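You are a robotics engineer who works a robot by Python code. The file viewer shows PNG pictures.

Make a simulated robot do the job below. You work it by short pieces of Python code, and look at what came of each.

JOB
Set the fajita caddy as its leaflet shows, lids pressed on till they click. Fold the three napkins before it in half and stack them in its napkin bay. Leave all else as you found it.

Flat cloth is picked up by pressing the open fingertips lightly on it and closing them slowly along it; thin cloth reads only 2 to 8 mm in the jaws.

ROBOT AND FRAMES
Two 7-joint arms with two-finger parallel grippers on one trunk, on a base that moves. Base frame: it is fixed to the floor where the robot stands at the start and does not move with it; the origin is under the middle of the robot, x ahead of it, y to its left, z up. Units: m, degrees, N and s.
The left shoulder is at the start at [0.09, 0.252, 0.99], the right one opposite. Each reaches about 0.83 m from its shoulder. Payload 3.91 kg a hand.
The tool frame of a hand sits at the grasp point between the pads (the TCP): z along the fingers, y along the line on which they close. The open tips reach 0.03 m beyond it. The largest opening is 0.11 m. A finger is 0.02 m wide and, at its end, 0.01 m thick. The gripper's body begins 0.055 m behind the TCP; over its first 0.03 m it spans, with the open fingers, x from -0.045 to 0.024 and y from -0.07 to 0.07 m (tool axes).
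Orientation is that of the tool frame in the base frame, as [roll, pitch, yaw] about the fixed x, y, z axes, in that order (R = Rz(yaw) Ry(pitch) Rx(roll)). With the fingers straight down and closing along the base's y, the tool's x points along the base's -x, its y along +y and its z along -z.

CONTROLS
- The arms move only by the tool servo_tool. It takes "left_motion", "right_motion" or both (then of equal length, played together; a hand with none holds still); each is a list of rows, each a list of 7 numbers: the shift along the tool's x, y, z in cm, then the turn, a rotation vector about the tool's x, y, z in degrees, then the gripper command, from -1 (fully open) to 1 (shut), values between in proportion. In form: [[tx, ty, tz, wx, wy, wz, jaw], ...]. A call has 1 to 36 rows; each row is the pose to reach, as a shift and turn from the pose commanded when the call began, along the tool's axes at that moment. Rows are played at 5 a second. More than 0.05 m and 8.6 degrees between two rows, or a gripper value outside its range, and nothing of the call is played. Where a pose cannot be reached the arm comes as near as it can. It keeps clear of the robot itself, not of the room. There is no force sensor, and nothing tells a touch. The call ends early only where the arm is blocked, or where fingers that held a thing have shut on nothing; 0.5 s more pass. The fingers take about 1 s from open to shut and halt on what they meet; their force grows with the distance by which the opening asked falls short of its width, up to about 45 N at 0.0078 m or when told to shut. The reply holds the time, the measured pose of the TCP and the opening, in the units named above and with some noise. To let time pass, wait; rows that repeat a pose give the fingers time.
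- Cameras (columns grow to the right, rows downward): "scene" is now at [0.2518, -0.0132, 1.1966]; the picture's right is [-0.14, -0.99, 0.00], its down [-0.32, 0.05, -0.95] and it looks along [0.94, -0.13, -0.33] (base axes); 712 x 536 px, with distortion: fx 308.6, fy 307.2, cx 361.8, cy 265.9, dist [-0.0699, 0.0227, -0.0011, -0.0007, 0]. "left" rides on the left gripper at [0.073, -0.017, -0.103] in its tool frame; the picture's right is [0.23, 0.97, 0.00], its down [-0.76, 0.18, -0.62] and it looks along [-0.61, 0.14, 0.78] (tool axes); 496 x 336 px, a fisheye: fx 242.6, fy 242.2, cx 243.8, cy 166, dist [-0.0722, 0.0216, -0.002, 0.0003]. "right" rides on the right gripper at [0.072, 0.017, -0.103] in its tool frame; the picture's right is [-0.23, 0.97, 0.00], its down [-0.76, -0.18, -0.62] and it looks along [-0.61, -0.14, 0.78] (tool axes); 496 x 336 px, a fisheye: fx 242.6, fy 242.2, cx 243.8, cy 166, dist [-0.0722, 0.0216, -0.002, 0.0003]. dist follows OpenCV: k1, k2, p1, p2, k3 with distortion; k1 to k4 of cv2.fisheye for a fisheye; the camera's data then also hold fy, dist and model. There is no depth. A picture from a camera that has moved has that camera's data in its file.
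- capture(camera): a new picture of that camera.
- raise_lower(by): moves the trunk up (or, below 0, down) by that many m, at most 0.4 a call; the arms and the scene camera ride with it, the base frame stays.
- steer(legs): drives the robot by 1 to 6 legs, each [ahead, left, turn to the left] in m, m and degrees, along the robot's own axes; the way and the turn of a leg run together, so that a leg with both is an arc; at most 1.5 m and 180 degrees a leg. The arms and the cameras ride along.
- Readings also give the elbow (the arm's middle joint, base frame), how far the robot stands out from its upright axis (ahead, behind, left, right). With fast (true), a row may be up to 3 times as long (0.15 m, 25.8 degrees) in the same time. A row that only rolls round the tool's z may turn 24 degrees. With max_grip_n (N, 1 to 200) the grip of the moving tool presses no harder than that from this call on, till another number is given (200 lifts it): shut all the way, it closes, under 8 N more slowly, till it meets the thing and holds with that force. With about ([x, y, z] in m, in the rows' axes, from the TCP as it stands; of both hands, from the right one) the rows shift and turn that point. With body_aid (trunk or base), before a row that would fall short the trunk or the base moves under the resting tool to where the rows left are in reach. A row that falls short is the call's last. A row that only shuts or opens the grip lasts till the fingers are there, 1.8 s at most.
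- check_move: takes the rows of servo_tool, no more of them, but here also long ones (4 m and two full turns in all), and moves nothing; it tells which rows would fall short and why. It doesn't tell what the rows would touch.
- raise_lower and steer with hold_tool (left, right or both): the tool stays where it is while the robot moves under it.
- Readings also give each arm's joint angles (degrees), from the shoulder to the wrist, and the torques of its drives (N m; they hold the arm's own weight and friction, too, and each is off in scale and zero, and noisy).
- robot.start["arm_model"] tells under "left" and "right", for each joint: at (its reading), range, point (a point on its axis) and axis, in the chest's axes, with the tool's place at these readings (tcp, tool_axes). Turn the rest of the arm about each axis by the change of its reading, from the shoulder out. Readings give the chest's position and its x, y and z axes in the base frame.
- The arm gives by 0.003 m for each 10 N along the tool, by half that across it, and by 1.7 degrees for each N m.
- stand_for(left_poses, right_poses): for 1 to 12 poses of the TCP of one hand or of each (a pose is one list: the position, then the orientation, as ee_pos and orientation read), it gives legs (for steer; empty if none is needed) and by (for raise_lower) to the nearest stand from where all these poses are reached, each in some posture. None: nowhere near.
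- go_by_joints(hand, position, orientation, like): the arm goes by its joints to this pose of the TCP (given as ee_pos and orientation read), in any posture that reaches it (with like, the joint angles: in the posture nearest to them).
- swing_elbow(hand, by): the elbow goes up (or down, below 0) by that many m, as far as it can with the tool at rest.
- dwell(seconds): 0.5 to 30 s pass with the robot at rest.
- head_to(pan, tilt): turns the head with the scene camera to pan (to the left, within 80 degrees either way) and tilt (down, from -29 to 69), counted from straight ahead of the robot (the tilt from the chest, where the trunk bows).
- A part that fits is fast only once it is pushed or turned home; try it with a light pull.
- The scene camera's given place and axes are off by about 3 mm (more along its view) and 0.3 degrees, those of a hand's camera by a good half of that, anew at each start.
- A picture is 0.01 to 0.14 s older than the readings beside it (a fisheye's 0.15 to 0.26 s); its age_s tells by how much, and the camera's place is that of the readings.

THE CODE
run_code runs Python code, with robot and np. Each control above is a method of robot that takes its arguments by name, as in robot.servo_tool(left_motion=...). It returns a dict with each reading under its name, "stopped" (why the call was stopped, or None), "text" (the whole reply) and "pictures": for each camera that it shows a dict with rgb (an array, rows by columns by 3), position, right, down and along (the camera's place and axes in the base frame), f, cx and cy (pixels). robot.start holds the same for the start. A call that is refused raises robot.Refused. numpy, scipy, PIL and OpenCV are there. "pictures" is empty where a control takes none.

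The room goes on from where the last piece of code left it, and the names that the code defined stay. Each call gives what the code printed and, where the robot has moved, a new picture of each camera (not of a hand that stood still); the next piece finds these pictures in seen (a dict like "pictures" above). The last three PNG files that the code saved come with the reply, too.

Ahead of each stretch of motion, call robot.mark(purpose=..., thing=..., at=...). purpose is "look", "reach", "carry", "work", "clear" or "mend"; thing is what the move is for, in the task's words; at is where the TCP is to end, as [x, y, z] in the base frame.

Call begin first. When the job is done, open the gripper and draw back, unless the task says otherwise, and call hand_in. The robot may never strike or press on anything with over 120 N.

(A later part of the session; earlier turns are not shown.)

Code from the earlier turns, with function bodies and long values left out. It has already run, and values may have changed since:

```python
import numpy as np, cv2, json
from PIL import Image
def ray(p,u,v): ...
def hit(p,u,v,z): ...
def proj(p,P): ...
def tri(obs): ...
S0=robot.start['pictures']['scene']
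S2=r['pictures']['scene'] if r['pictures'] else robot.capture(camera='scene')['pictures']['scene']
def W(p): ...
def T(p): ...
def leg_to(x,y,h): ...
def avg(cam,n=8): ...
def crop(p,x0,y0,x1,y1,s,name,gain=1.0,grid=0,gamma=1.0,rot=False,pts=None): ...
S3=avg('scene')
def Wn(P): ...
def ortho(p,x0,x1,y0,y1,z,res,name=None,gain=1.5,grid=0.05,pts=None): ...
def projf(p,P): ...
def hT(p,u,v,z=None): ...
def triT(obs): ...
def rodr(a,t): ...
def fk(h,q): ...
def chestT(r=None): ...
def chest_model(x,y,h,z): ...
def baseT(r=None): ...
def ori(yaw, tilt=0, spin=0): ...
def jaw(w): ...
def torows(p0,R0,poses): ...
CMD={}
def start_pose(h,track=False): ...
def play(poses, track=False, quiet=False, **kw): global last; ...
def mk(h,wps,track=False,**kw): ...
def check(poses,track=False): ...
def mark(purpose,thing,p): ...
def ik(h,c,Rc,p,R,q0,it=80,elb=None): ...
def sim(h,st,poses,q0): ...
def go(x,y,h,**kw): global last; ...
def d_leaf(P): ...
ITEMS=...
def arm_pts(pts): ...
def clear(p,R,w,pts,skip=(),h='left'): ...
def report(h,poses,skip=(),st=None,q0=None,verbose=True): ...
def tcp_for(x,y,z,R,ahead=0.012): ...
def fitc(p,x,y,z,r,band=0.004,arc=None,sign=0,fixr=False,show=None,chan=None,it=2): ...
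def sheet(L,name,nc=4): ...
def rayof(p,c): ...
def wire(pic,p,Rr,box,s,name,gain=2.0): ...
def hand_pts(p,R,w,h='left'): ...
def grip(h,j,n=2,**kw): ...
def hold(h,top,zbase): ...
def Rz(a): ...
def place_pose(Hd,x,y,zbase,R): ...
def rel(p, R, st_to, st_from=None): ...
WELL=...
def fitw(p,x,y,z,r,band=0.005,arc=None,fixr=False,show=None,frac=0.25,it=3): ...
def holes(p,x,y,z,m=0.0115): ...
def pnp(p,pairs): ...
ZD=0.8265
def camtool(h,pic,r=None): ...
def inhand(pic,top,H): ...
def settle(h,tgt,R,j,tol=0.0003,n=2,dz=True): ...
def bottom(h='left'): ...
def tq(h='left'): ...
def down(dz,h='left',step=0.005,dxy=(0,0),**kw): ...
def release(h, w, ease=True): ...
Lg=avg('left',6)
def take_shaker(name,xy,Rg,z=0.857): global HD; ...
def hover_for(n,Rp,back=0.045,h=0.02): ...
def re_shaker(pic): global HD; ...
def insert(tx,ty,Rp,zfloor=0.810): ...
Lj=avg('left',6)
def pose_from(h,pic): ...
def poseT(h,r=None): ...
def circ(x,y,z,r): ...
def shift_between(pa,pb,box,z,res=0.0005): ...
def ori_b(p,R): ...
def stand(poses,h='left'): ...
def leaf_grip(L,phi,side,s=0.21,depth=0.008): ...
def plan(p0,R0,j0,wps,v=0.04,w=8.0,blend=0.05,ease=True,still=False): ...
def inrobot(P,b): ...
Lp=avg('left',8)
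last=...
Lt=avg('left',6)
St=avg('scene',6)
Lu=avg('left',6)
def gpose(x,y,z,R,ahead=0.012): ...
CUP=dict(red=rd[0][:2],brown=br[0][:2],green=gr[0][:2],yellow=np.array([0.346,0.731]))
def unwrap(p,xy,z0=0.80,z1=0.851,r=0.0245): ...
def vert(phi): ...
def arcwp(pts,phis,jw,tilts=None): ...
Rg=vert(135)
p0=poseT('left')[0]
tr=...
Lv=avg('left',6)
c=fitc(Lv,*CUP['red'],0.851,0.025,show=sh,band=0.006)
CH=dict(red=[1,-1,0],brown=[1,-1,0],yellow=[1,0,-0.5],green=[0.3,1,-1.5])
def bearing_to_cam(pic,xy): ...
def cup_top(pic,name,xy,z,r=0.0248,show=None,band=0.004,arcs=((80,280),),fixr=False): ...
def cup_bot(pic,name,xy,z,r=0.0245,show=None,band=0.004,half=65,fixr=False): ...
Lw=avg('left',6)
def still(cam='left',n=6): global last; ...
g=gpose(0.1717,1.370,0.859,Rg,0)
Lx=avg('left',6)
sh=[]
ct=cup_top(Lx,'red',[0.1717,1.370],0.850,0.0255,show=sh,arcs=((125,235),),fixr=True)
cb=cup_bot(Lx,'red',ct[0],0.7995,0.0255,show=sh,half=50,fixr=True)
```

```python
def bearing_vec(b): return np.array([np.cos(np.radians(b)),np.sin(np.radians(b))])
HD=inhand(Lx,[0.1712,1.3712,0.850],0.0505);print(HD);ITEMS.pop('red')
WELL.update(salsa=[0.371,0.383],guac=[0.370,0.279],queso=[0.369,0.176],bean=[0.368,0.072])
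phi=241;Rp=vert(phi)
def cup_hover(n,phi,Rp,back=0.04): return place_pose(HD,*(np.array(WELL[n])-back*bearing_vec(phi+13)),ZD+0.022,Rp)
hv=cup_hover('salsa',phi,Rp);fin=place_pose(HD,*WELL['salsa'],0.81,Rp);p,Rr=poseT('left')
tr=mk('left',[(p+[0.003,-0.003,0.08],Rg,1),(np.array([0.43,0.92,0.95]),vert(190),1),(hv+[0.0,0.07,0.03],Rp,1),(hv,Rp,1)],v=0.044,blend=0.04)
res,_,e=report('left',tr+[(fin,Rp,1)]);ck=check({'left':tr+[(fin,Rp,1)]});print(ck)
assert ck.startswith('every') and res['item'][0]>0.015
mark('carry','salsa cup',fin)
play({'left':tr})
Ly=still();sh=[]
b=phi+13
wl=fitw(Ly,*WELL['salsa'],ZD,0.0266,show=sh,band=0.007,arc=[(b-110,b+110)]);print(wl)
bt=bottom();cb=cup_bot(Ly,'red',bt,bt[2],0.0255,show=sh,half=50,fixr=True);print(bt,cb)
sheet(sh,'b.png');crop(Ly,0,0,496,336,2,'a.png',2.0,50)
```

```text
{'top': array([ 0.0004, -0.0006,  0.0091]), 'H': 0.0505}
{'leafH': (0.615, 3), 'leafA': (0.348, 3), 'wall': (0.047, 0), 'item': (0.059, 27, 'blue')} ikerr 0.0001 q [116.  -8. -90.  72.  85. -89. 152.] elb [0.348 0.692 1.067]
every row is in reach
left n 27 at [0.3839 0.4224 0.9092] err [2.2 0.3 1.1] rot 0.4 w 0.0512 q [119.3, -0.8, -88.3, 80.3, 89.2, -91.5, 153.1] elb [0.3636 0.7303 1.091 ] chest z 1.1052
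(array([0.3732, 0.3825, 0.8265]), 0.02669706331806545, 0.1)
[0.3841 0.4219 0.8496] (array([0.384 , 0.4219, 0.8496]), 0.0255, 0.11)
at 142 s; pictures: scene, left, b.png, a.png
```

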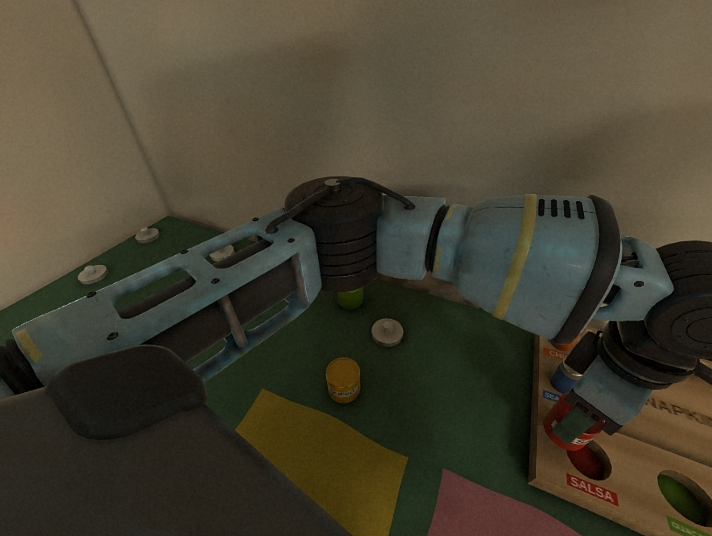

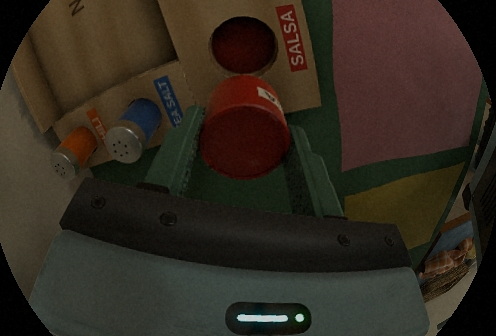

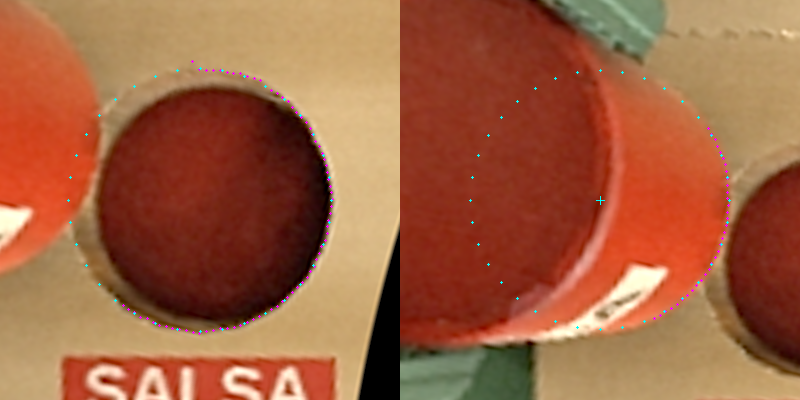

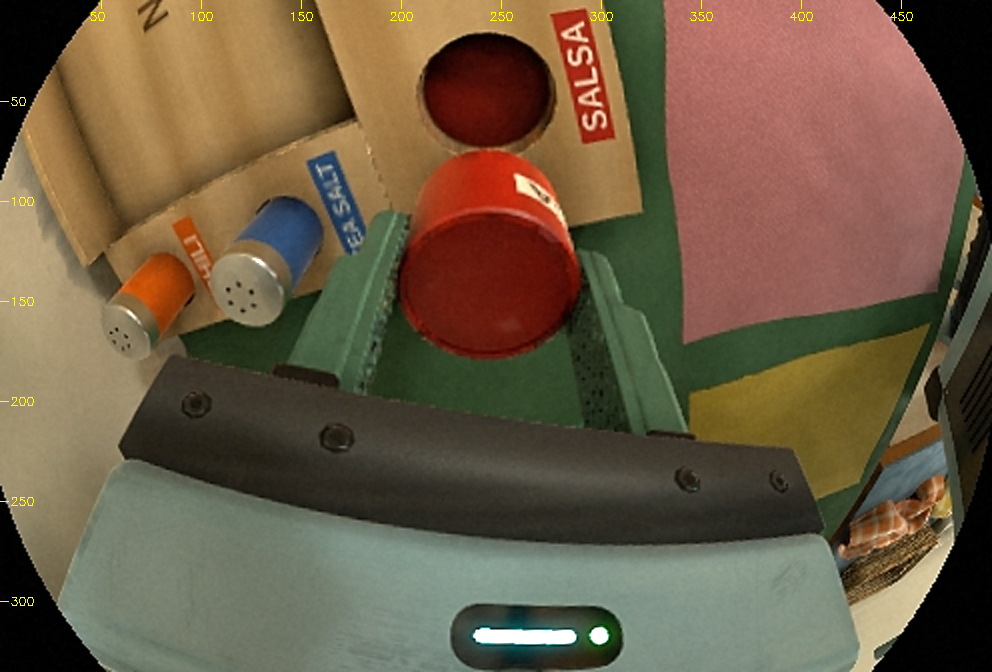

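```python
ok=insert(wl[0][0],wl[0][1],Rp,0.8095)
```

```text
left n 4 at [0.3733 0.3836 0.8901] err [0.4 0.4 0.1] rot 0.3 w 0.0512 q [117.5, -8.1, -89.3, 72.3, 87.0, -90.3, 152.4] elb [0.3487 0.6908 1.081 ] chest z 1.1052
off mm [-0.5931 -0.4722]
left n 3 at [0.3727 0.3833 0.8803] err [0.3 0.5 0.2] rot 0.3 w 0.0512 q [116.5, -8.2, -89.9, 72.3, 86.3, -89.6, 152.5] elb [0.3477 0.6913 1.075 ] chest z 1.1052
bottom [0.3732 0.3827 0.8207] ez 0.00024502705921858325 [ 0.43 -0.8   0.79 -0.4   0.04 -0.04  0.02]
left n 3 at [0.3727 0.383  0.8697] err [0.3 0.2 2.7] rot 0.3 w 0.0512 q [116.7, -8.3, -91.6, 72.1, 86.8, -88.0, 152.4] elb [0.3481 0.6897 1.073 ] chest z 1.1035
dtorque [-2.38 -0.33 -1.91  0.28 -0.06  0.    0.02]
bottom [0.3732 0.3824 0.8102]
at 145 s; pictures: scene, left
```

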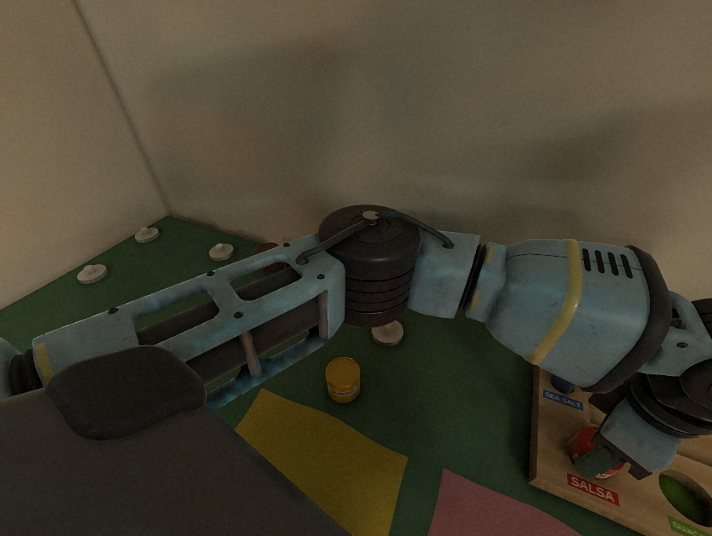

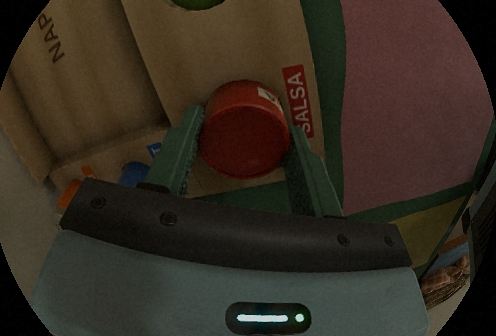

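```python
ITEMS['red']=[0.373,0.3825,0.026,0.861]
CUP['brown']=np.array([0.551,1.02]);ITEMS['brown'][:2]=CUP['brown']
def go_cup(name,thing,phi,via=None,wopen=0.072,skip=()):
    global Rg,g
    Rg=vert(phi);g=np.r_[CUP[name],0.859];p0=poseT('left')[0];Rc=CMD['left'][1]
    wps=[(p0+[0,0,0.07],Rc,jaw(wopen))]+(via or [])+[(g+[0,0,0.085]+0.04*np.r_[(p0-g)[:2],0]/np.linalg.norm((p0-g)[:2]),Rg,jaw(wopen)),(g+[0,0,0.045],Rg,jaw(wopen))]
    tr=plan(np.r_[CMD['left'][0][:2],p0[2]],Rc,jaw(wopen),wps,v=0.046,blend=0.03)
    res,q,e=report('left',tr+[(g,Rg,jaw(wopen))],skip=(name,)+tuple(skip));ck=check({'left':tr+[(g,Rg,jaw(wopen))]},True);print(ck)
    assert ck.startswith('every') and res['item'][0]>0.012 and res['wall'][0]>0.012
    mark('clear',LASTTHING[0],p0+[0,0,0.07]);release('left',wopen)
    mark('reach',thing,g);play({'left':tr},track=True);LASTTHING[0]=thing
    pic=still();sh=[]
    ct=cup_top(pic,name,CUP[name],0.850,0.0255,show=sh,band=0.008);cb=cup_bot(pic,name,ct[0],0.7995,0.0255,show=sh);print(ct,cb)
    sheet(sh,'b.png');Image.fromarray(unwrap(pic,ct[0][:2],r=0.0255)).save('c.png');return pic,ct,cb
LASTTHING=['salsa cup']
Lz,ct,cb=go_cup('brown','bean dip cup',165,skip=('red',))
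```

```text
{'leafH': (0.879, 12), 'leafA': (0.494, 0), 'wall': (0.039, 17), 'item': (0.043, 2, 'blue')} ikerr 0.0001 q [113.  67. -87.  75.  88. -85.   4.] elb [0.251 1.089 1.075]
every row is in reach
left n 18 at [0.5517 1.0205 0.9059] err [0.7 0.5 1.9] rot 0.3 w 0.0722 q [116.8, 68.0, -84.9, 76.0, 88.3, -91.4, 3.6] elb [0.2493 1.0908 1.0879] chest z 1.1043
(array([0.5523, 1.0215, 0.85  ]), 0.025595931218414268, 0.15) (array([0.5538, 1.0219, 0.7995]), 0.026285793831772562, 0.18)
at 150 s; pictures: scene, left, b.png, c.png
```

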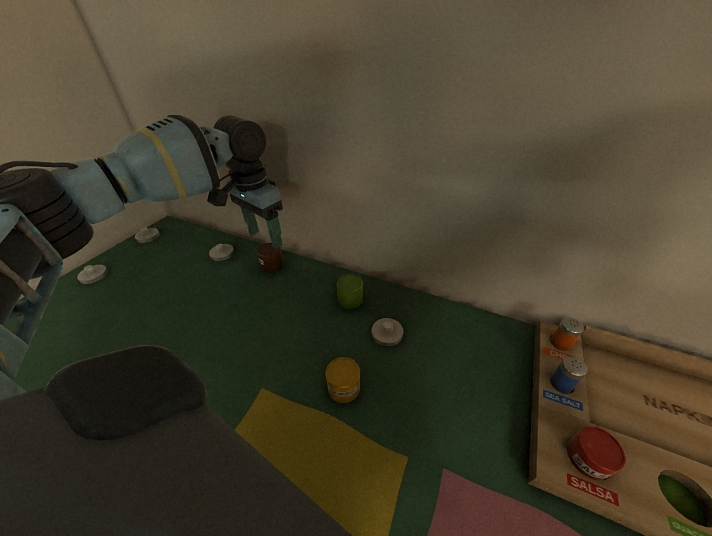

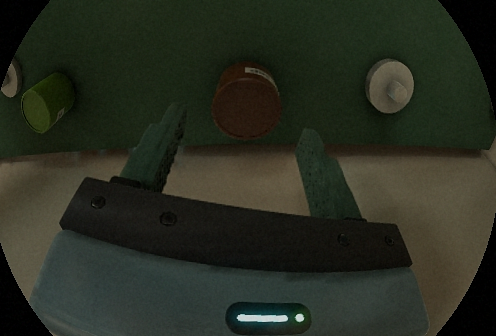

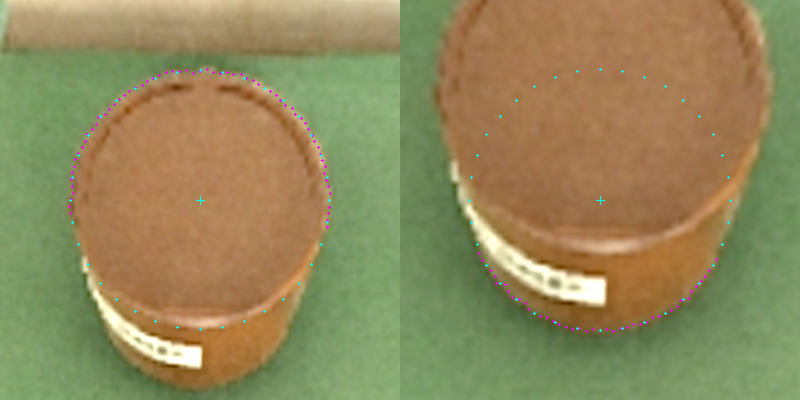

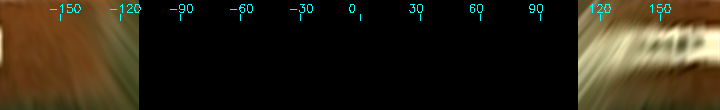

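```python
gr=cup_top(Lz,'green',hT(Lz,36,110,0.85),0.85,0.0255,band=0.008);print(gr)
Image.fromarray(unwrap(Lz,gr[0][:2],r=0.0255)).save('c.png')
def take_cup(name,xy,Rg):
    global HD
    g=gpose(*xy,0.859,Rg,0)
    play({'left':mk('left',[(g,Rg,jaw(.068))],v=0.03)+[(g,Rg,1.0)]},max_grip_n=25)
    pic=avg('left',5);sh=[]
    ct=cup_top(pic,name,xy,0.850,0.0255,show=sh,arcs=((125,235),),fixr=True);cb=cup_bot(pic,name,ct[0],0.7995,0.0255,show=sh,half=50,fixr=True);print(ct,cb)
    HD=inhand(pic,np.r_[(ct[0][:2]+cb[0][:2])/2,0.850],0.0505);print(HD);ITEMS.pop(name,None);sheet(sh,'b.png')
    assert 0.047<last['left_gripper_width']<0.055
take_cup('brown',(ct[0][:2]*2+cb[0][:2])/3,Rg)
stM=(-0.115,0.42,-35);phi=217;Rp=vert(phi)
hv=cup_hover('bean',phi,Rp);fin=place_pose(HD,*WELL['bean'],0.81,Rp)
pc_,Rc_=rel(hv+[0,0.02,0.06],Rp,stM);print(pc_)
p,Rr=poseT('left')
tr=mk('left',[(p+[-0.004,0,0.10],Rg,1),(pc_,Rc_,1)],v=0.044,blend=0.04)
res,q,e=report('left',tr);print(check({'left':tr}))
report('left',[(hv,Rp,1),(fin,Rp,1)],st=(*stM,1.104),q0=q)
```

```text
(array([0.5259, 0.8139, 0.85  ]), 0.025240232781500248, 0.82)
left n 3 at [0.5533 1.0225 0.8589] err [ 0.2 -0.3 -0.1] rot 0.4 w 0.0511 q [111.4, 67.2, -85.4, 74.6, 87.2, -85.9, 3.0] elb [0.2513 1.0889 1.0729] chest z 1.1043
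(array([0.5522, 1.0224, 0.85  ]), 0.0255, 0.23) (array([0.5533, 1.0223, 0.7995]), 0.0255, 0.2)
{'top': array([ 0.0005, -0.0004,  0.0089]), 'H': 0.0505}
[0.5112 0.5317 0.9679]
{'leafH': (0.896, 2), 'leafA': (0.494, 0), 'wall': (0.038, 0), 'item': (0.077, 6, 'green')} ikerr 0.0001 q [123.  12. -83.  71.  90. -98. 131.] elb [0.377 0.806 1.116]
every row is in reach
{'leafH': (1.134, 1), 'leafA': (0.638, 1), 'wall': (0.192, 0), 'item': (0.054, 1, 'purple')} ikerr 0.0002 q [112.   1. -89.  56.  86. -88. 127.] elb [0.339 0.38  1.07 ]
at 152 s; pictures: scene, left, c.png, b.png
```

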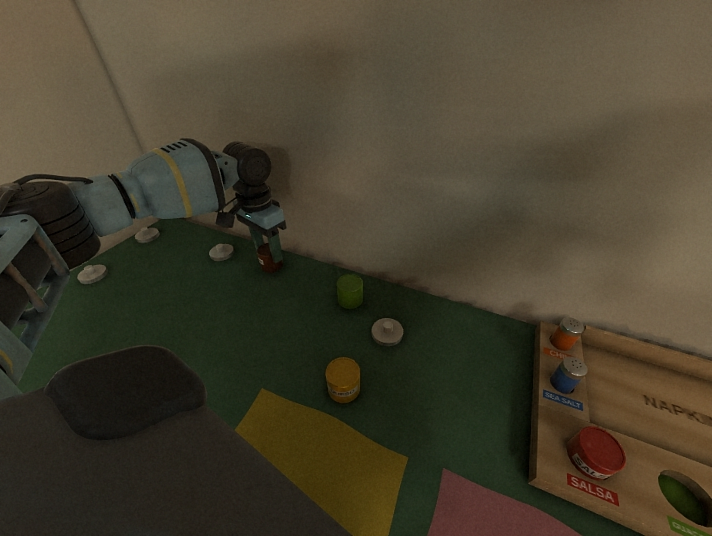

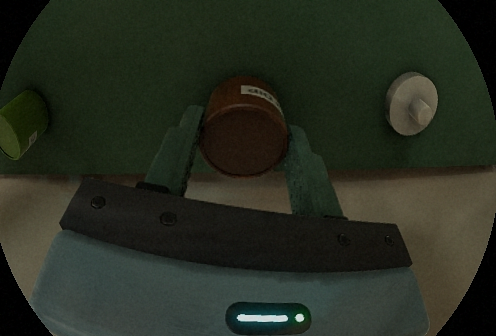

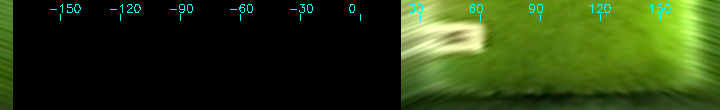

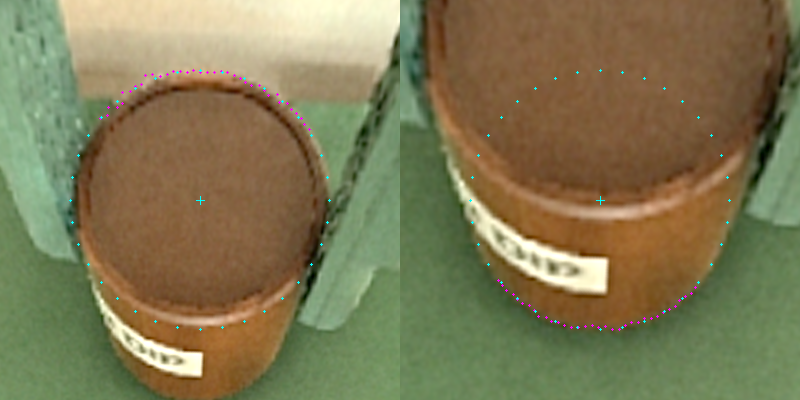

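```python
CUP['green']=gr[0][:2];ITEMS['green'][:2]=CUP['green']
mark('carry','bean dip cup',fin)
play({'left':tr})
go(*stM)
def at_cup_well(name,n,phi,Rp):
    pic=still();sh=[];b=phi+13
    wl=fitw(pic,*WELL[n],ZD,0.0266,show=sh,band=0.008,arc=[(b-110,b+110)]);print(wl)
    bt=bottom();cb=cup_bot(pic,name,bt,bt[2],0.0255,show=sh,half=50,fixr=True);print(bt,cb)
    sheet(sh,'b.png');return pic,wl,cb
play({'left':mk('left',[(hv,Rp,1)],v=0.035)})
Ly,wl,cb=at_cup_well('brown','bean',phi,Rp)
```

```text
left n 15 at [0.5124 0.5325 0.9692] err [1.2 0.8 1.3] rot 0.2 w 0.0511 q [124.3, 12.6, -84.9, 70.9, 91.9, -96.9, 130.7] elb [0.3758 0.808  1.1212] chest z 1.1045
base [ -0.1104   0.4223 -34.3   ] None t 158.4 [0.65, 0.3, 0.36, 0.57]
left n 2 at [0.3938 0.1037 0.9077] err [-0.2  0.4 -0.2] rot 0.3 w 0.0511 q [118.7, 7.3, -86.7, 64.5, 87.5, -92.0, 128.6] elb [0.3715 0.4124 1.0878] chest z 1.1048
(array([0.37  , 0.071 , 0.8265]), 0.026797034278942422, 0.1)
[0.3932 0.1028 0.8483] (array([0.3937, 0.1031, 0.8483]), 0.0255, 0.3)
at 160 s; pictures: scene, right, left, b.png
```

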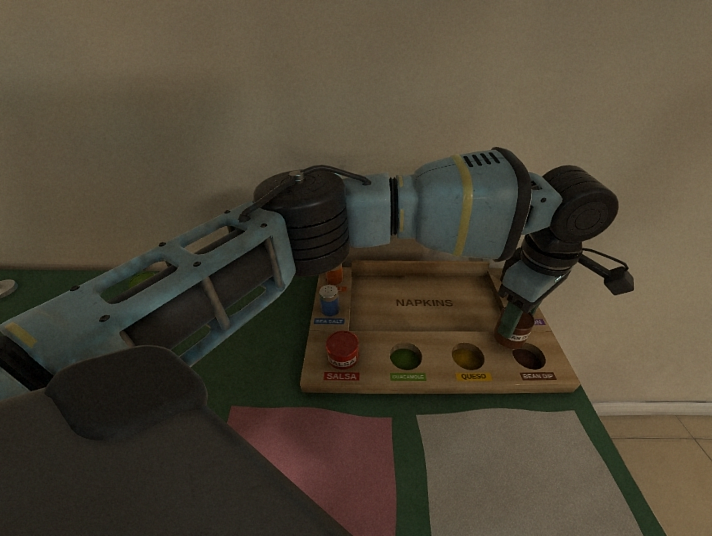

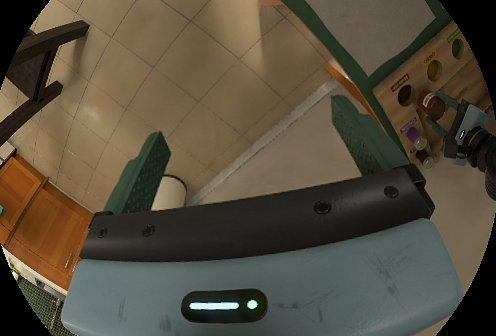

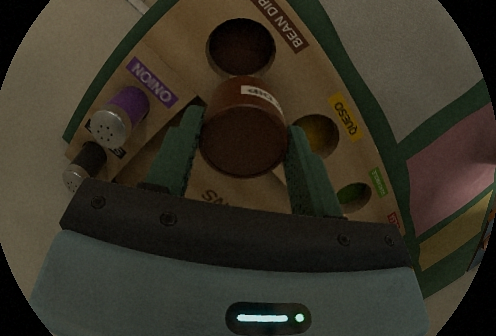

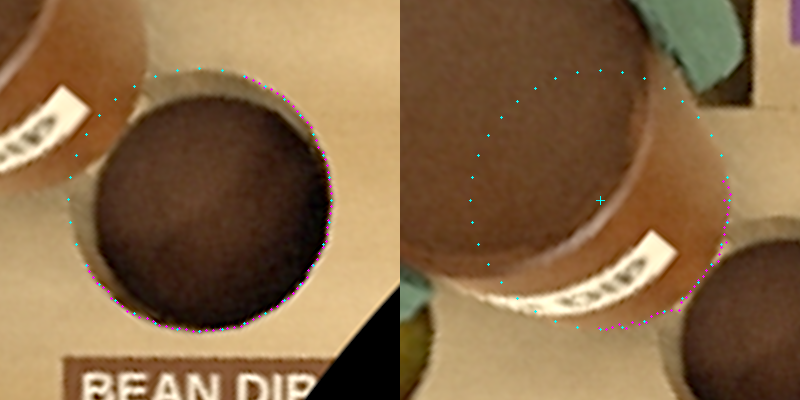

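```python
ok=insert(wl[0][0]-0.0002,wl[0][1]-0.0001,Rp,0.8095)
if ok:
    ITEMS['brown']=[0.370,0.071,0.026,0.861]
    Lz,ct,cb=go_cup('yellow','queso cup',226,via=[(np.array([0.40,0.42,0.955]),vert(221),jaw(.072))],skip=('brown',))
```

```text
left n 2 at [0.3703 0.0714 0.8895] err [ 0.3 -0.  -0.4] rot 0.2 w 0.0511 q [117.1, 0.1, -87.1, 57.2, 85.9, -91.0, 128.4] elb [0.3467 0.3784 1.078 ] chest z 1.1047
off mm [-0.1806 -0.1458]
left n 3 at [0.3701 0.0713 0.8796] err [ 0.2 -0.  -0.3] rot 0.2 w 0.0511 q [116.9, 0.1, -88.9, 57.0, 86.7, -89.4, 128.3] elb [0.3467 0.3784 1.076 ] chest z 1.1048
bottom [0.3697 0.0708 0.8202] ez -0.0003484449452411109 [ 0.99  0.18  0.03  0.35  0.1  -0.12  0.03]
left n 3 at [0.3698 0.0709 0.8711] err [-0.1 -0.5  4.2] rot 0.4 w 0.0511 q [116.0, -0.3, -89.2, 56.4, 86.0, -88.9, 128.2] elb [0.3449 0.377  1.0711] chest z 1.1047
dtorque [-4.06 -0.18 -2.2  -0.97 -0.23  0.19 -0.06]
bottom [0.3698 0.0707 0.8117]
{'leafH': (0.772, 18), 'leafA': (0.522, 17), 'wall': (0.16, 6), 'item': (0.047, 0, 'purple')} ikerr 0.0001 q [118. 126. -99. 136.  83. -82.  91.] elb [0.11  0.925 1.097]
every row is in reach
left n 18 at [0.3473 0.7313 0.9073] err [1.3 0.3 3.3] rot 0.3 w 0.0721 q [120.9, 126.9, -89.3, 136.9, 90.3, -91.2, 90.4] elb [0.105  0.9239 1.0909] chest z 1.1026
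(array([0.3457, 0.7283, 0.85  ]), 0.025942947858699977, 0.12) (array([0.346 , 0.7296, 0.7995]), 0.02646912841807339, 0.08)
at 168 s; pictures: scene, left, b.png, c.png
```

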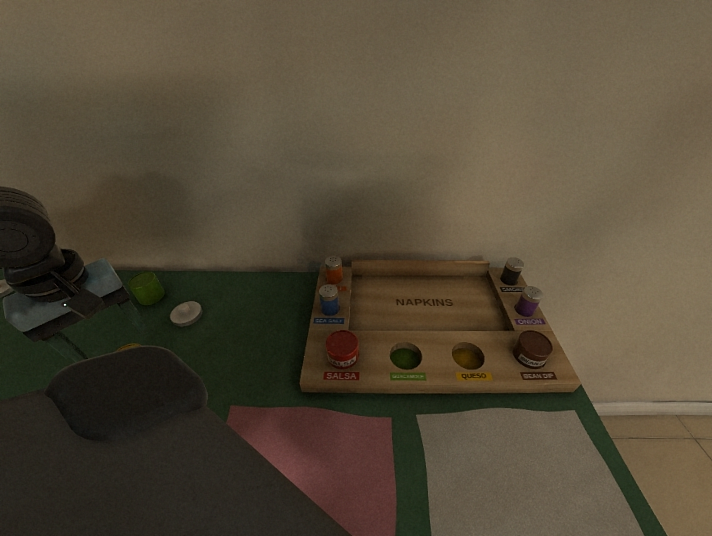

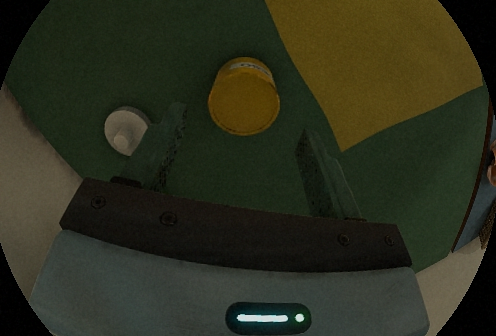

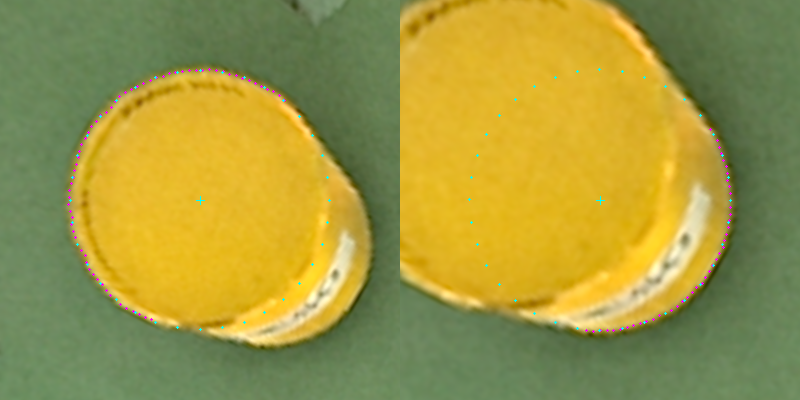

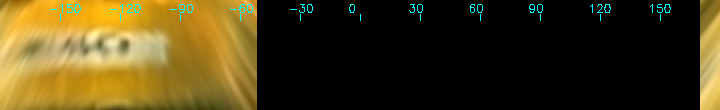

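```python
mark('reach','queso cup',np.r_[ct[0][:2],0.859])
take_cup('yellow',(ct[0][:2]*2+cb[0][:2])/3,Rg)
def carry_cup(name,thing,n,phi_,via):
    global phi,Rp
    phi=phi_;Rp=vert(phi);hv=cup_hover(n,phi,Rp);fin=place_pose(HD,*WELL[n],0.81,Rp);p,Rr=poseT('left')
    tr=mk('left',[(p+[0,0,0.095],Rg,1)]+via+[(hv+[0,0.02,0.045],Rp,1),(hv,Rp,1)],v=0.044,blend=0.03)
    res,_,e=report('left',tr+[(fin,Rp,1)]);ck=check({'left':tr+[(fin,Rp,1)]});print(ck)
    # the cup's own way over the things already set
    m=9
    for p_,R_,j in tr:
        b_=p_+R_@HD['top']-[0,0,HD['H']]
        for nm,(x,y,rr,zt) in ITEMS.items(): m=min(m,np.hypot(max(np.hypot(b_[0]-x,b_[1]-y)-rr-0.026,0),max(b_[2]-zt,0)))
    print('cup clearance',m)
    assert ck.startswith('every') and res['item'][0]>0.012 and m>0.015
    mark('carry',thing,fin);play({'left':tr});return at_cup_well(name,n,phi,Rp)
WELL.update(queso=[0.371,0.175],guac=[0.372,0.279])
Ly,wl,cb=carry_cup('yellow','queso cup','queso',197,[(np.array([0.39,0.42,0.968]),vert(208),1)])
```

```text
left n 3 at [0.3449 0.7295 0.8593] err [-0.1 -0.1  0.3] rot 0.1 w 0.0511 q [119.5, 126.4, -99.2, 136.6, 83.2, -83.1, 90.9] elb [0.1073 0.9238 1.09  ] chest z 1.1031
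(array([0.3454, 0.7295, 0.85  ]), 0.0255, 0.11) (array([0.3452, 0.7294, 0.7995]), 0.0255, 0.1)
{'top': array([-0.0002, -0.0003,  0.0093]), 'H': 0.0505}
{'leafH': (0.775, 0), 'leafA': (0.522, 0), 'wall': (0.16, 12), 'item': (0.063, 17, 'brown')} ikerr 0.0001 q [114.  20. -87.  88.  84. -91. 119.] elb [0.403 0.482 1.058]
every row is in reach
cup clearance 0.04198807624355527
left n 17 at [0.4063 0.1952 0.9075] err [ 0.9 -0.  -0.8] rot 0.4 w 0.0511 q [116.3, 24.3, -84.3, 86.8, 86.4, -94.1, 114.0] elb [0.4102 0.5031 1.0781] chest z 1.1057
(array([0.3705, 0.1748, 0.8265]), 0.026843131090205058, 0.14)
[0.4066 0.1952 0.8478] (array([0.4065, 0.1951, 0.8478]), 0.0255, 0.2)
at 174 s; pictures: scene, left, b.png
```

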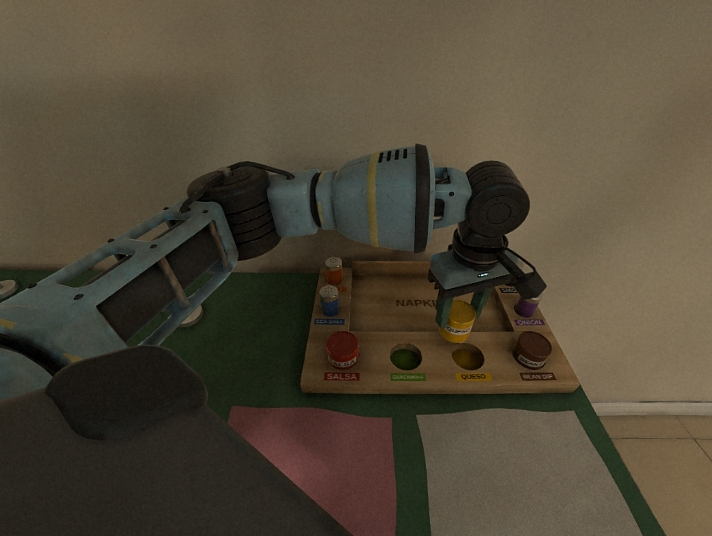

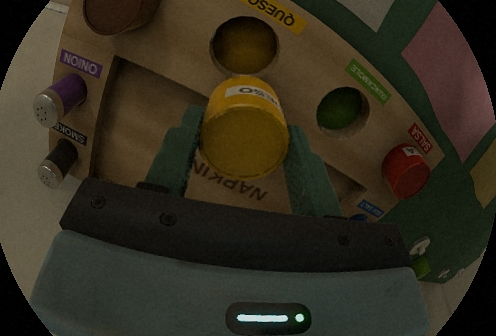

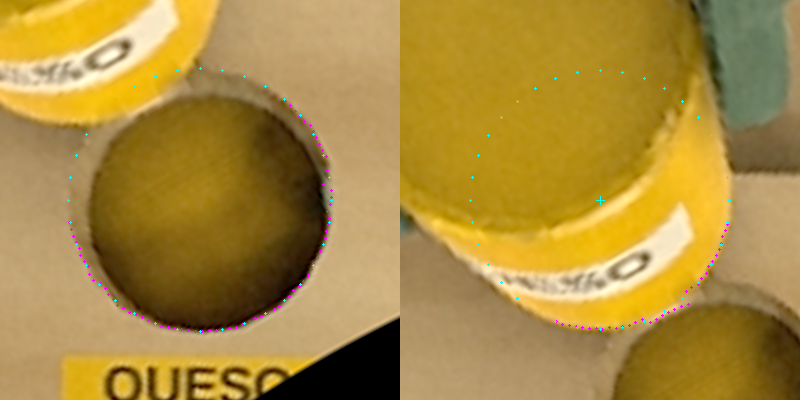

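```python
ok=insert(wl[0][0],wl[0][1],Rp,0.8105)
if ok:
    ITEMS['yellow']=[0.3705,0.175,0.026,0.861]
    Lz,ct,cb=go_cup('green','guacamole cup',55,via=[(np.array([0.43,0.47,0.96]),vert(130),jaw(.072))],skip=('yellow',))
```

```text
left n 4 at [0.3701 0.1748 0.8903] err [-0.  -0.2 -0. ] rot 0.1 w 0.0511 q [115.8, 20.4, -86.3, 88.3, 85.9, -92.2, 119.0] elb [0.4041 0.4815 1.072 ] chest z 1.1041
off mm [0.1009 0.1604]
left n 3 at [0.3702 0.175  0.8804] err [-0.1 -0.1  0.1] rot 0.2 w 0.0511 q [114.9, 20.4, -86.7, 88.2, 85.0, -91.4, 118.8] elb [0.404  0.4816 1.0658] chest z 1.1041
bottom [0.3705 0.1748 0.8206] ez 0.00012113982407735424 [ 0.14 -0.43 -0.25 -0.07  0.02 -0.03  0.02]
left n 3 at [0.3702 0.1747 0.8693] err [-0.  -0.4  1. ] rot 0.2 w 0.0511 q [113.8, 20.3, -87.1, 88.0, 84.0, -90.6, 118.7] elb [0.4026 0.481  1.06  ] chest z 1.1041
dtorque [-1.64 -0.17 -0.62 -0.68 -0.06  0.1  -0.07]
bottom [0.3706 0.1746 0.8095]
{'leafH': (0.927, 11), 'leafA': (0.631, 21), 'wall': (0.054, 22), 'item': (0.034, 0, 'brown')} ikerr 0.0001 q [ 112.  104.  -92.   91.   92.  -80. -104.] elb [0.232 0.892 1.101]
every row is in reach
left n 22 at [0.5277 0.8124 0.9046] err [ 1.8 -1.5  0.6] rot 0.1 w 0.0721 q [114.8, 105.0, -86.4, 91.3, 91.3, -88.3, -104.4] elb [0.2283 0.8947 1.102 ] chest z 1.105
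(array([0.5275, 0.8059, 0.85  ]), 0.025840801866025675, 0.29) (array([0.5269, 0.8035, 0.7995]), 0.02738752328212404, 0.51)
at 183 s; pictures: scene, left, b.png, c.png
```

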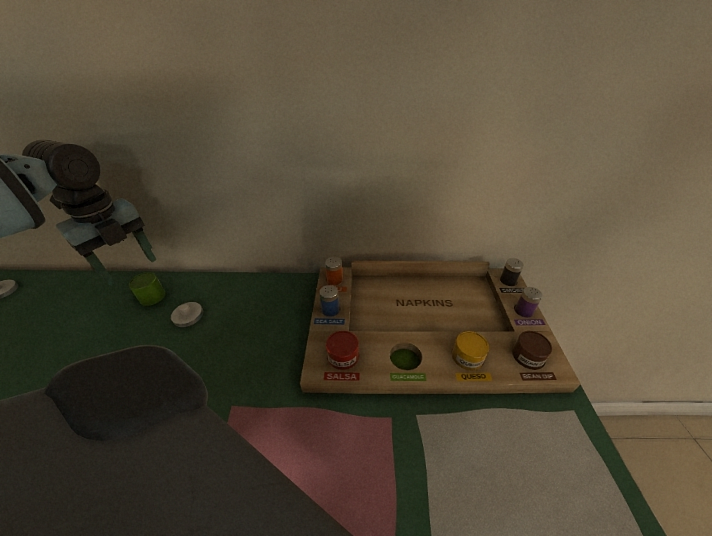

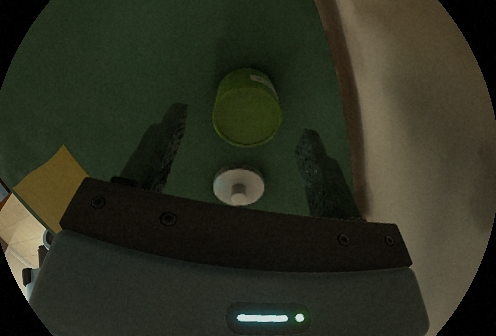

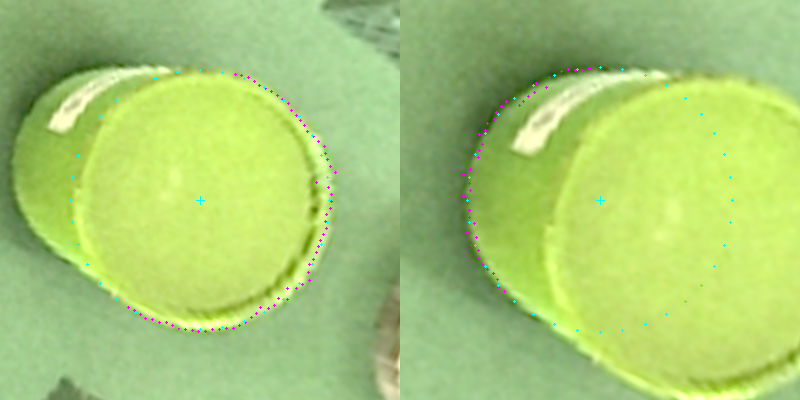

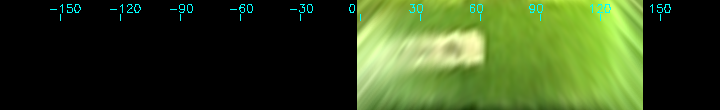

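```python
Lgreen=Lz
mark('reach','guacamole cup',np.r_[ct[0][:2],0.859])
take_cup('green',[0.5275,0.8054],Rg)
Image.open('b.png').save('c.png')
Ly,wl,cb=carry_cup('green','guacamole cup','guac',227,[(np.array([0.47,0.55,0.968]),vert(140),1)])
```

```text
left n 3 at [0.5284 0.8049 0.8591] err [-0.1  0.2  0.1] rot 0.2 w 0.0508 q [111.4, 103.8, -91.6, 91.6, 91.6, -79.8, -103.1] elb [0.2344 0.891  1.102 ] chest z 1.105
(array([0.528 , 0.8057, 0.85  ]), 0.0255, 0.35) (array([0.5275, 0.8051, 0.7995]), 0.0255, 0.52)
{'top': array([ 0.    , -0.0009,  0.0091]), 'H': 0.0505}
{'leafH': (0.929, 10), 'leafA': (0.633, 0), 'wall': (0.052, 1), 'item': (0.038, 25, 'red')} ikerr 0.0001 q [112.  38. -85. 109.  83. -91. 152.] elb [0.421 0.584 1.056]
every row is in reach
cup clearance 0.01309045032144521
Traceback (most recent call last):
  File "code76", line 6, in <module>
    Ly,wl,cb=carry_cup('green','guacamole cup','guac',227,[(np.array([0.47,0.55,0.968]),vert(140),1)])
             ~~~~~~~~~^^^^^^^^^^^^^^^^^^^^^^^^^^^^^^^^^^^^^^^^^^^^^^^^^^^^^^^^^^^^^^^^^^^^^^^^^^^^^^^^
  File "code74", line 15, in carry_cup
    assert ck.startswith('every') and res['item'][0]>0.012 and m>0.015
           ^^^^^^^^^^^^^^^^^^^^^^^^^^^^^^^^^^^^^^^^^^^^^^^^^^^^^^^^^^^
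AssertionError
at 185 s; pictures: scene, left, b.png, c.png
```

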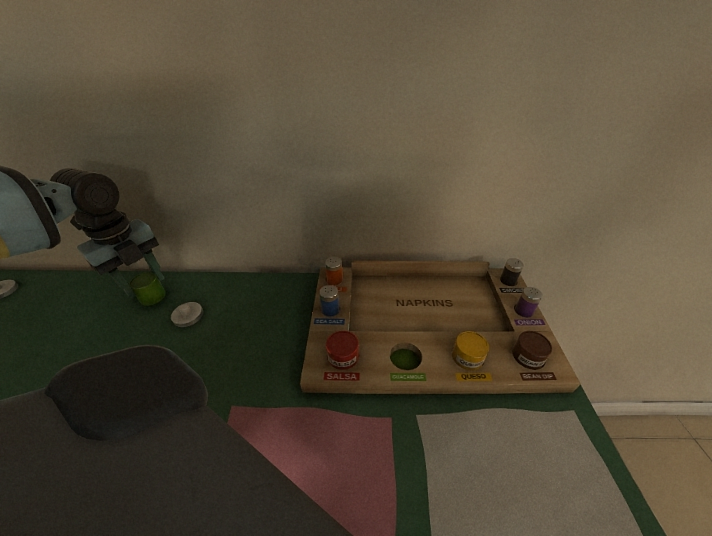

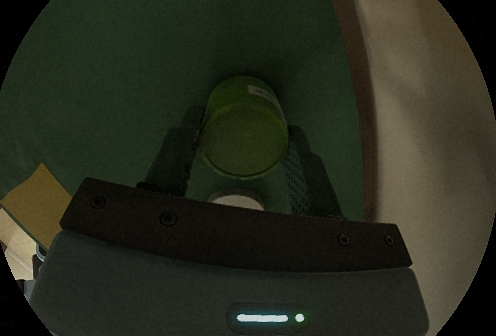

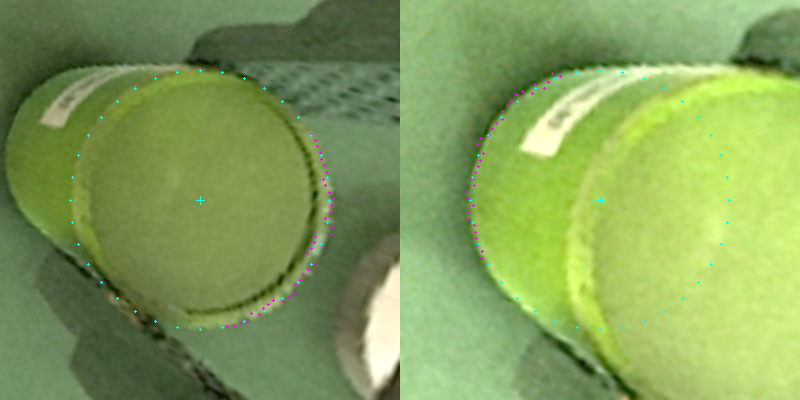

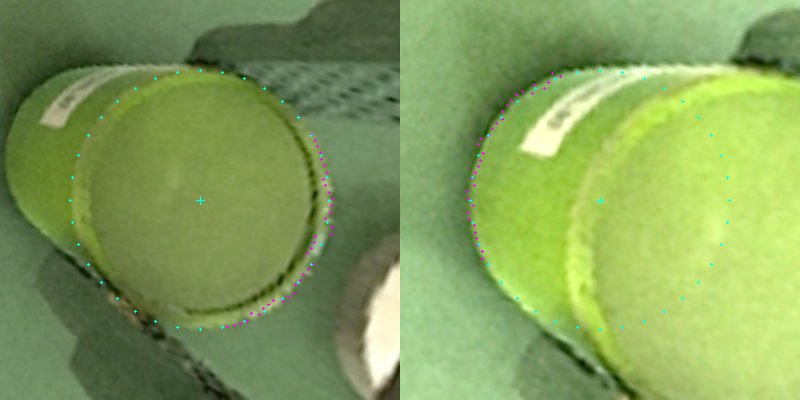

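```python
phi=227;Rp=vert(phi);hv=cup_hover('guac',phi,Rp,0.034)+[0.006,-0.003,0];fin=place_pose(HD,*WELL['guac'],0.81,Rp);p,Rr=poseT('left')
tr=mk('left',[(p+[-0.004,0,0.095],Rg,1),(np.array([0.40,0.53,0.975]),vert(150),1),(hv+[0,0.0,0.055],Rp,1),(hv,Rp,1)],v=0.044,blend=0.025)
res,_,e=report('left',tr+[(fin,Rp,1)]);ck=check({'left':tr+[(fin,Rp,1)]});print(ck)
def cupclear(tr):
    m=(9,None)
    for p_,R_,j in tr:
        b_=p_+R_@HD['top']-[0,0,HD['H']]
        for nm,(x,y,rr,zt) in ITEMS.items(): m=min(m,(np.hypot(max(np.hypot(b_[0]-x,b_[1]-y)-rr-0.028,0),max(b_[2]-zt,0)),nm))
    return m
m=cupclear(tr);print(m)
assert ck.startswith('every') and res['item'][0]>0.012 and m[0]>0.015
mark('carry','guacamole cup',fin);play({'left':tr});Ly,wl,cb=at_cup_well('green','guac',phi,Rp)
```

```text
{'leafH': (0.88, 12), 'leafA': (0.632, 4), 'wall': (0.053, 0), 'item': (0.046, 25, 'red')} ikerr 0.0001 q [112.  38. -85. 109.  83. -91. 152.] elb [0.421 0.584 1.055]
every row is in reach
(np.float64(0.0261342250589166), 'red')
left n 26 at [0.395  0.3071 0.9086] err [0.6 1.  0.5] rot 0.3 w 0.0508 q [115.4, 43.5, -83.5, 110.0, 88.1, -94.1, 147.7] elb [0.4216 0.6146 1.0771] chest z 1.1055
(array([0.3708, 0.2785, 0.8265]), 0.026724804735078427, 0.17)
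[0.3951 0.3065 0.849 ] (array([0.395 , 0.3067, 0.849 ]), 0.0255, 0.29)
at 191 s; pictures: scene, left, b.png
```

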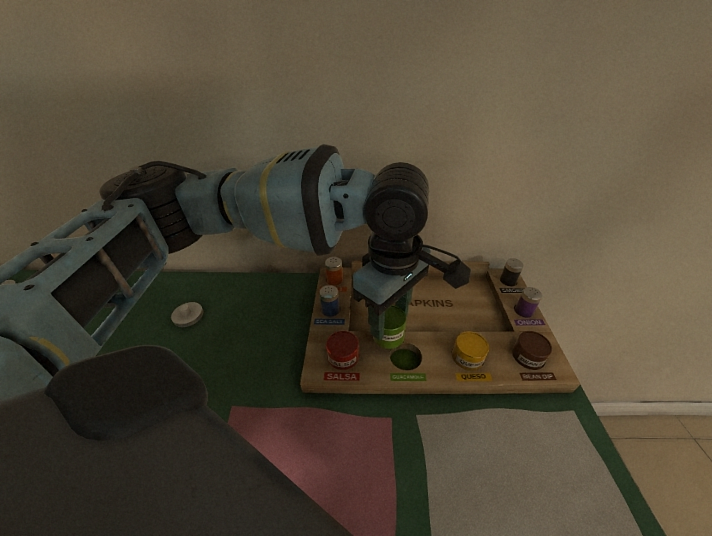

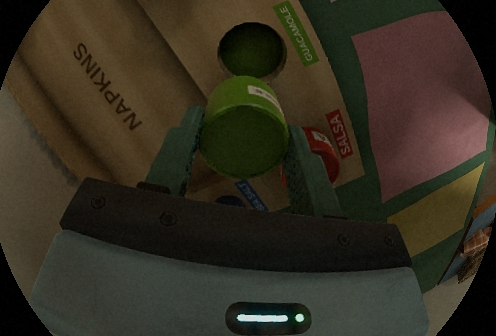

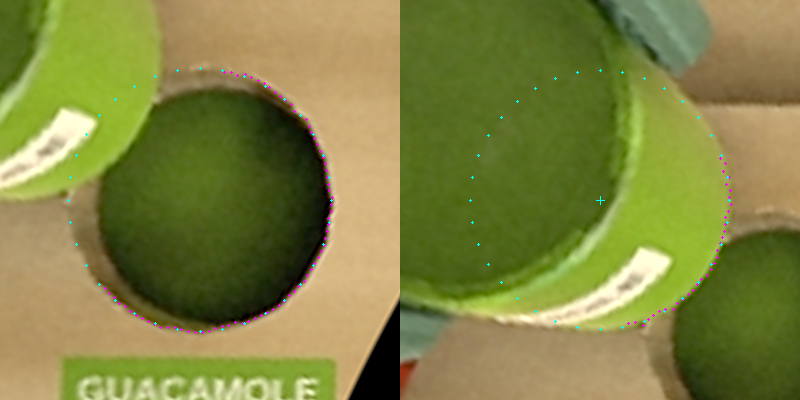

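```python
ok=insert(wl[0][0],wl[0][1],Rp,0.8100)
ITEMS['green']=[0.371,0.2785,0.026,0.861]
def tile(pic,u,v,m=32,s=6,gain=None):
    im=pic.get('rgbf',pic['rgb']).astype(np.float32);c=cv2.getRectSubPix(im,(2*m,2*m),(float(u),float(v)));c=cv2.resize(c,(400,400),interpolation=cv2.INTER_CUBIC)
    return (np.clip(c/np.percentile(c,99.7),0,1)**0.9*255).astype(np.uint8)
Ls_=[tile(Lgreen,238.5,187),tile(Lu,134,35),tile(Lu,53,144),tile(Lt,282,100),tile(Lt,103,63),tile(St,387,332,20),tile(St,93,274,20),tile(S2,78,269,16),tile(S0,564,250,12),tile(Lj,349,155),tile(Lg,383,127),tile(Lp,406,136,22)]
sheet(Ls_,'a.png')
crop(S3,25,255,65,282,24,'b.png',1.6)
```

```text
left n 2 at [0.3699 0.279  0.8901] err [-0.3 -0.1 -0. ] rot 0.2 w 0.0508 q [113.6, 38.0, -84.6, 109.5, 85.4, -93.2, 152.5] elb [0.4213 0.5827 1.0659] chest z 1.1055
off mm [0.0872 0.0214]
left n 3 at [0.3699 0.2792 0.8799] err [-0.4  0.  -0.2] rot 0.2 w 0.0508 q [112.5, 38.0, -85.0, 109.4, 84.3, -92.4, 152.4] elb [0.4212 0.583  1.0611] chest z 1.1055
bottom [0.3707 0.2786 0.8203] ez -0.00024384662275256375 [ 1.   -0.68 -0.38  0.21 -0.05  0.03  0.08]
left n 3 at [0.3701 0.279  0.8706] err [-0.2 -0.1  3. ] rot 0.2 w 0.0508 q [111.5, 37.9, -85.5, 109.1, 83.2, -91.7, 152.1] elb [0.42   0.5824 1.056 ] chest z 1.1057
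dtorque [-3.26 -0.07 -2.31 -0.1   0.02 -0.08 -0.04]
bottom [0.3709 0.2785 0.811 ]
at 194 s; pictures: scene, left, a.png, b.png
```

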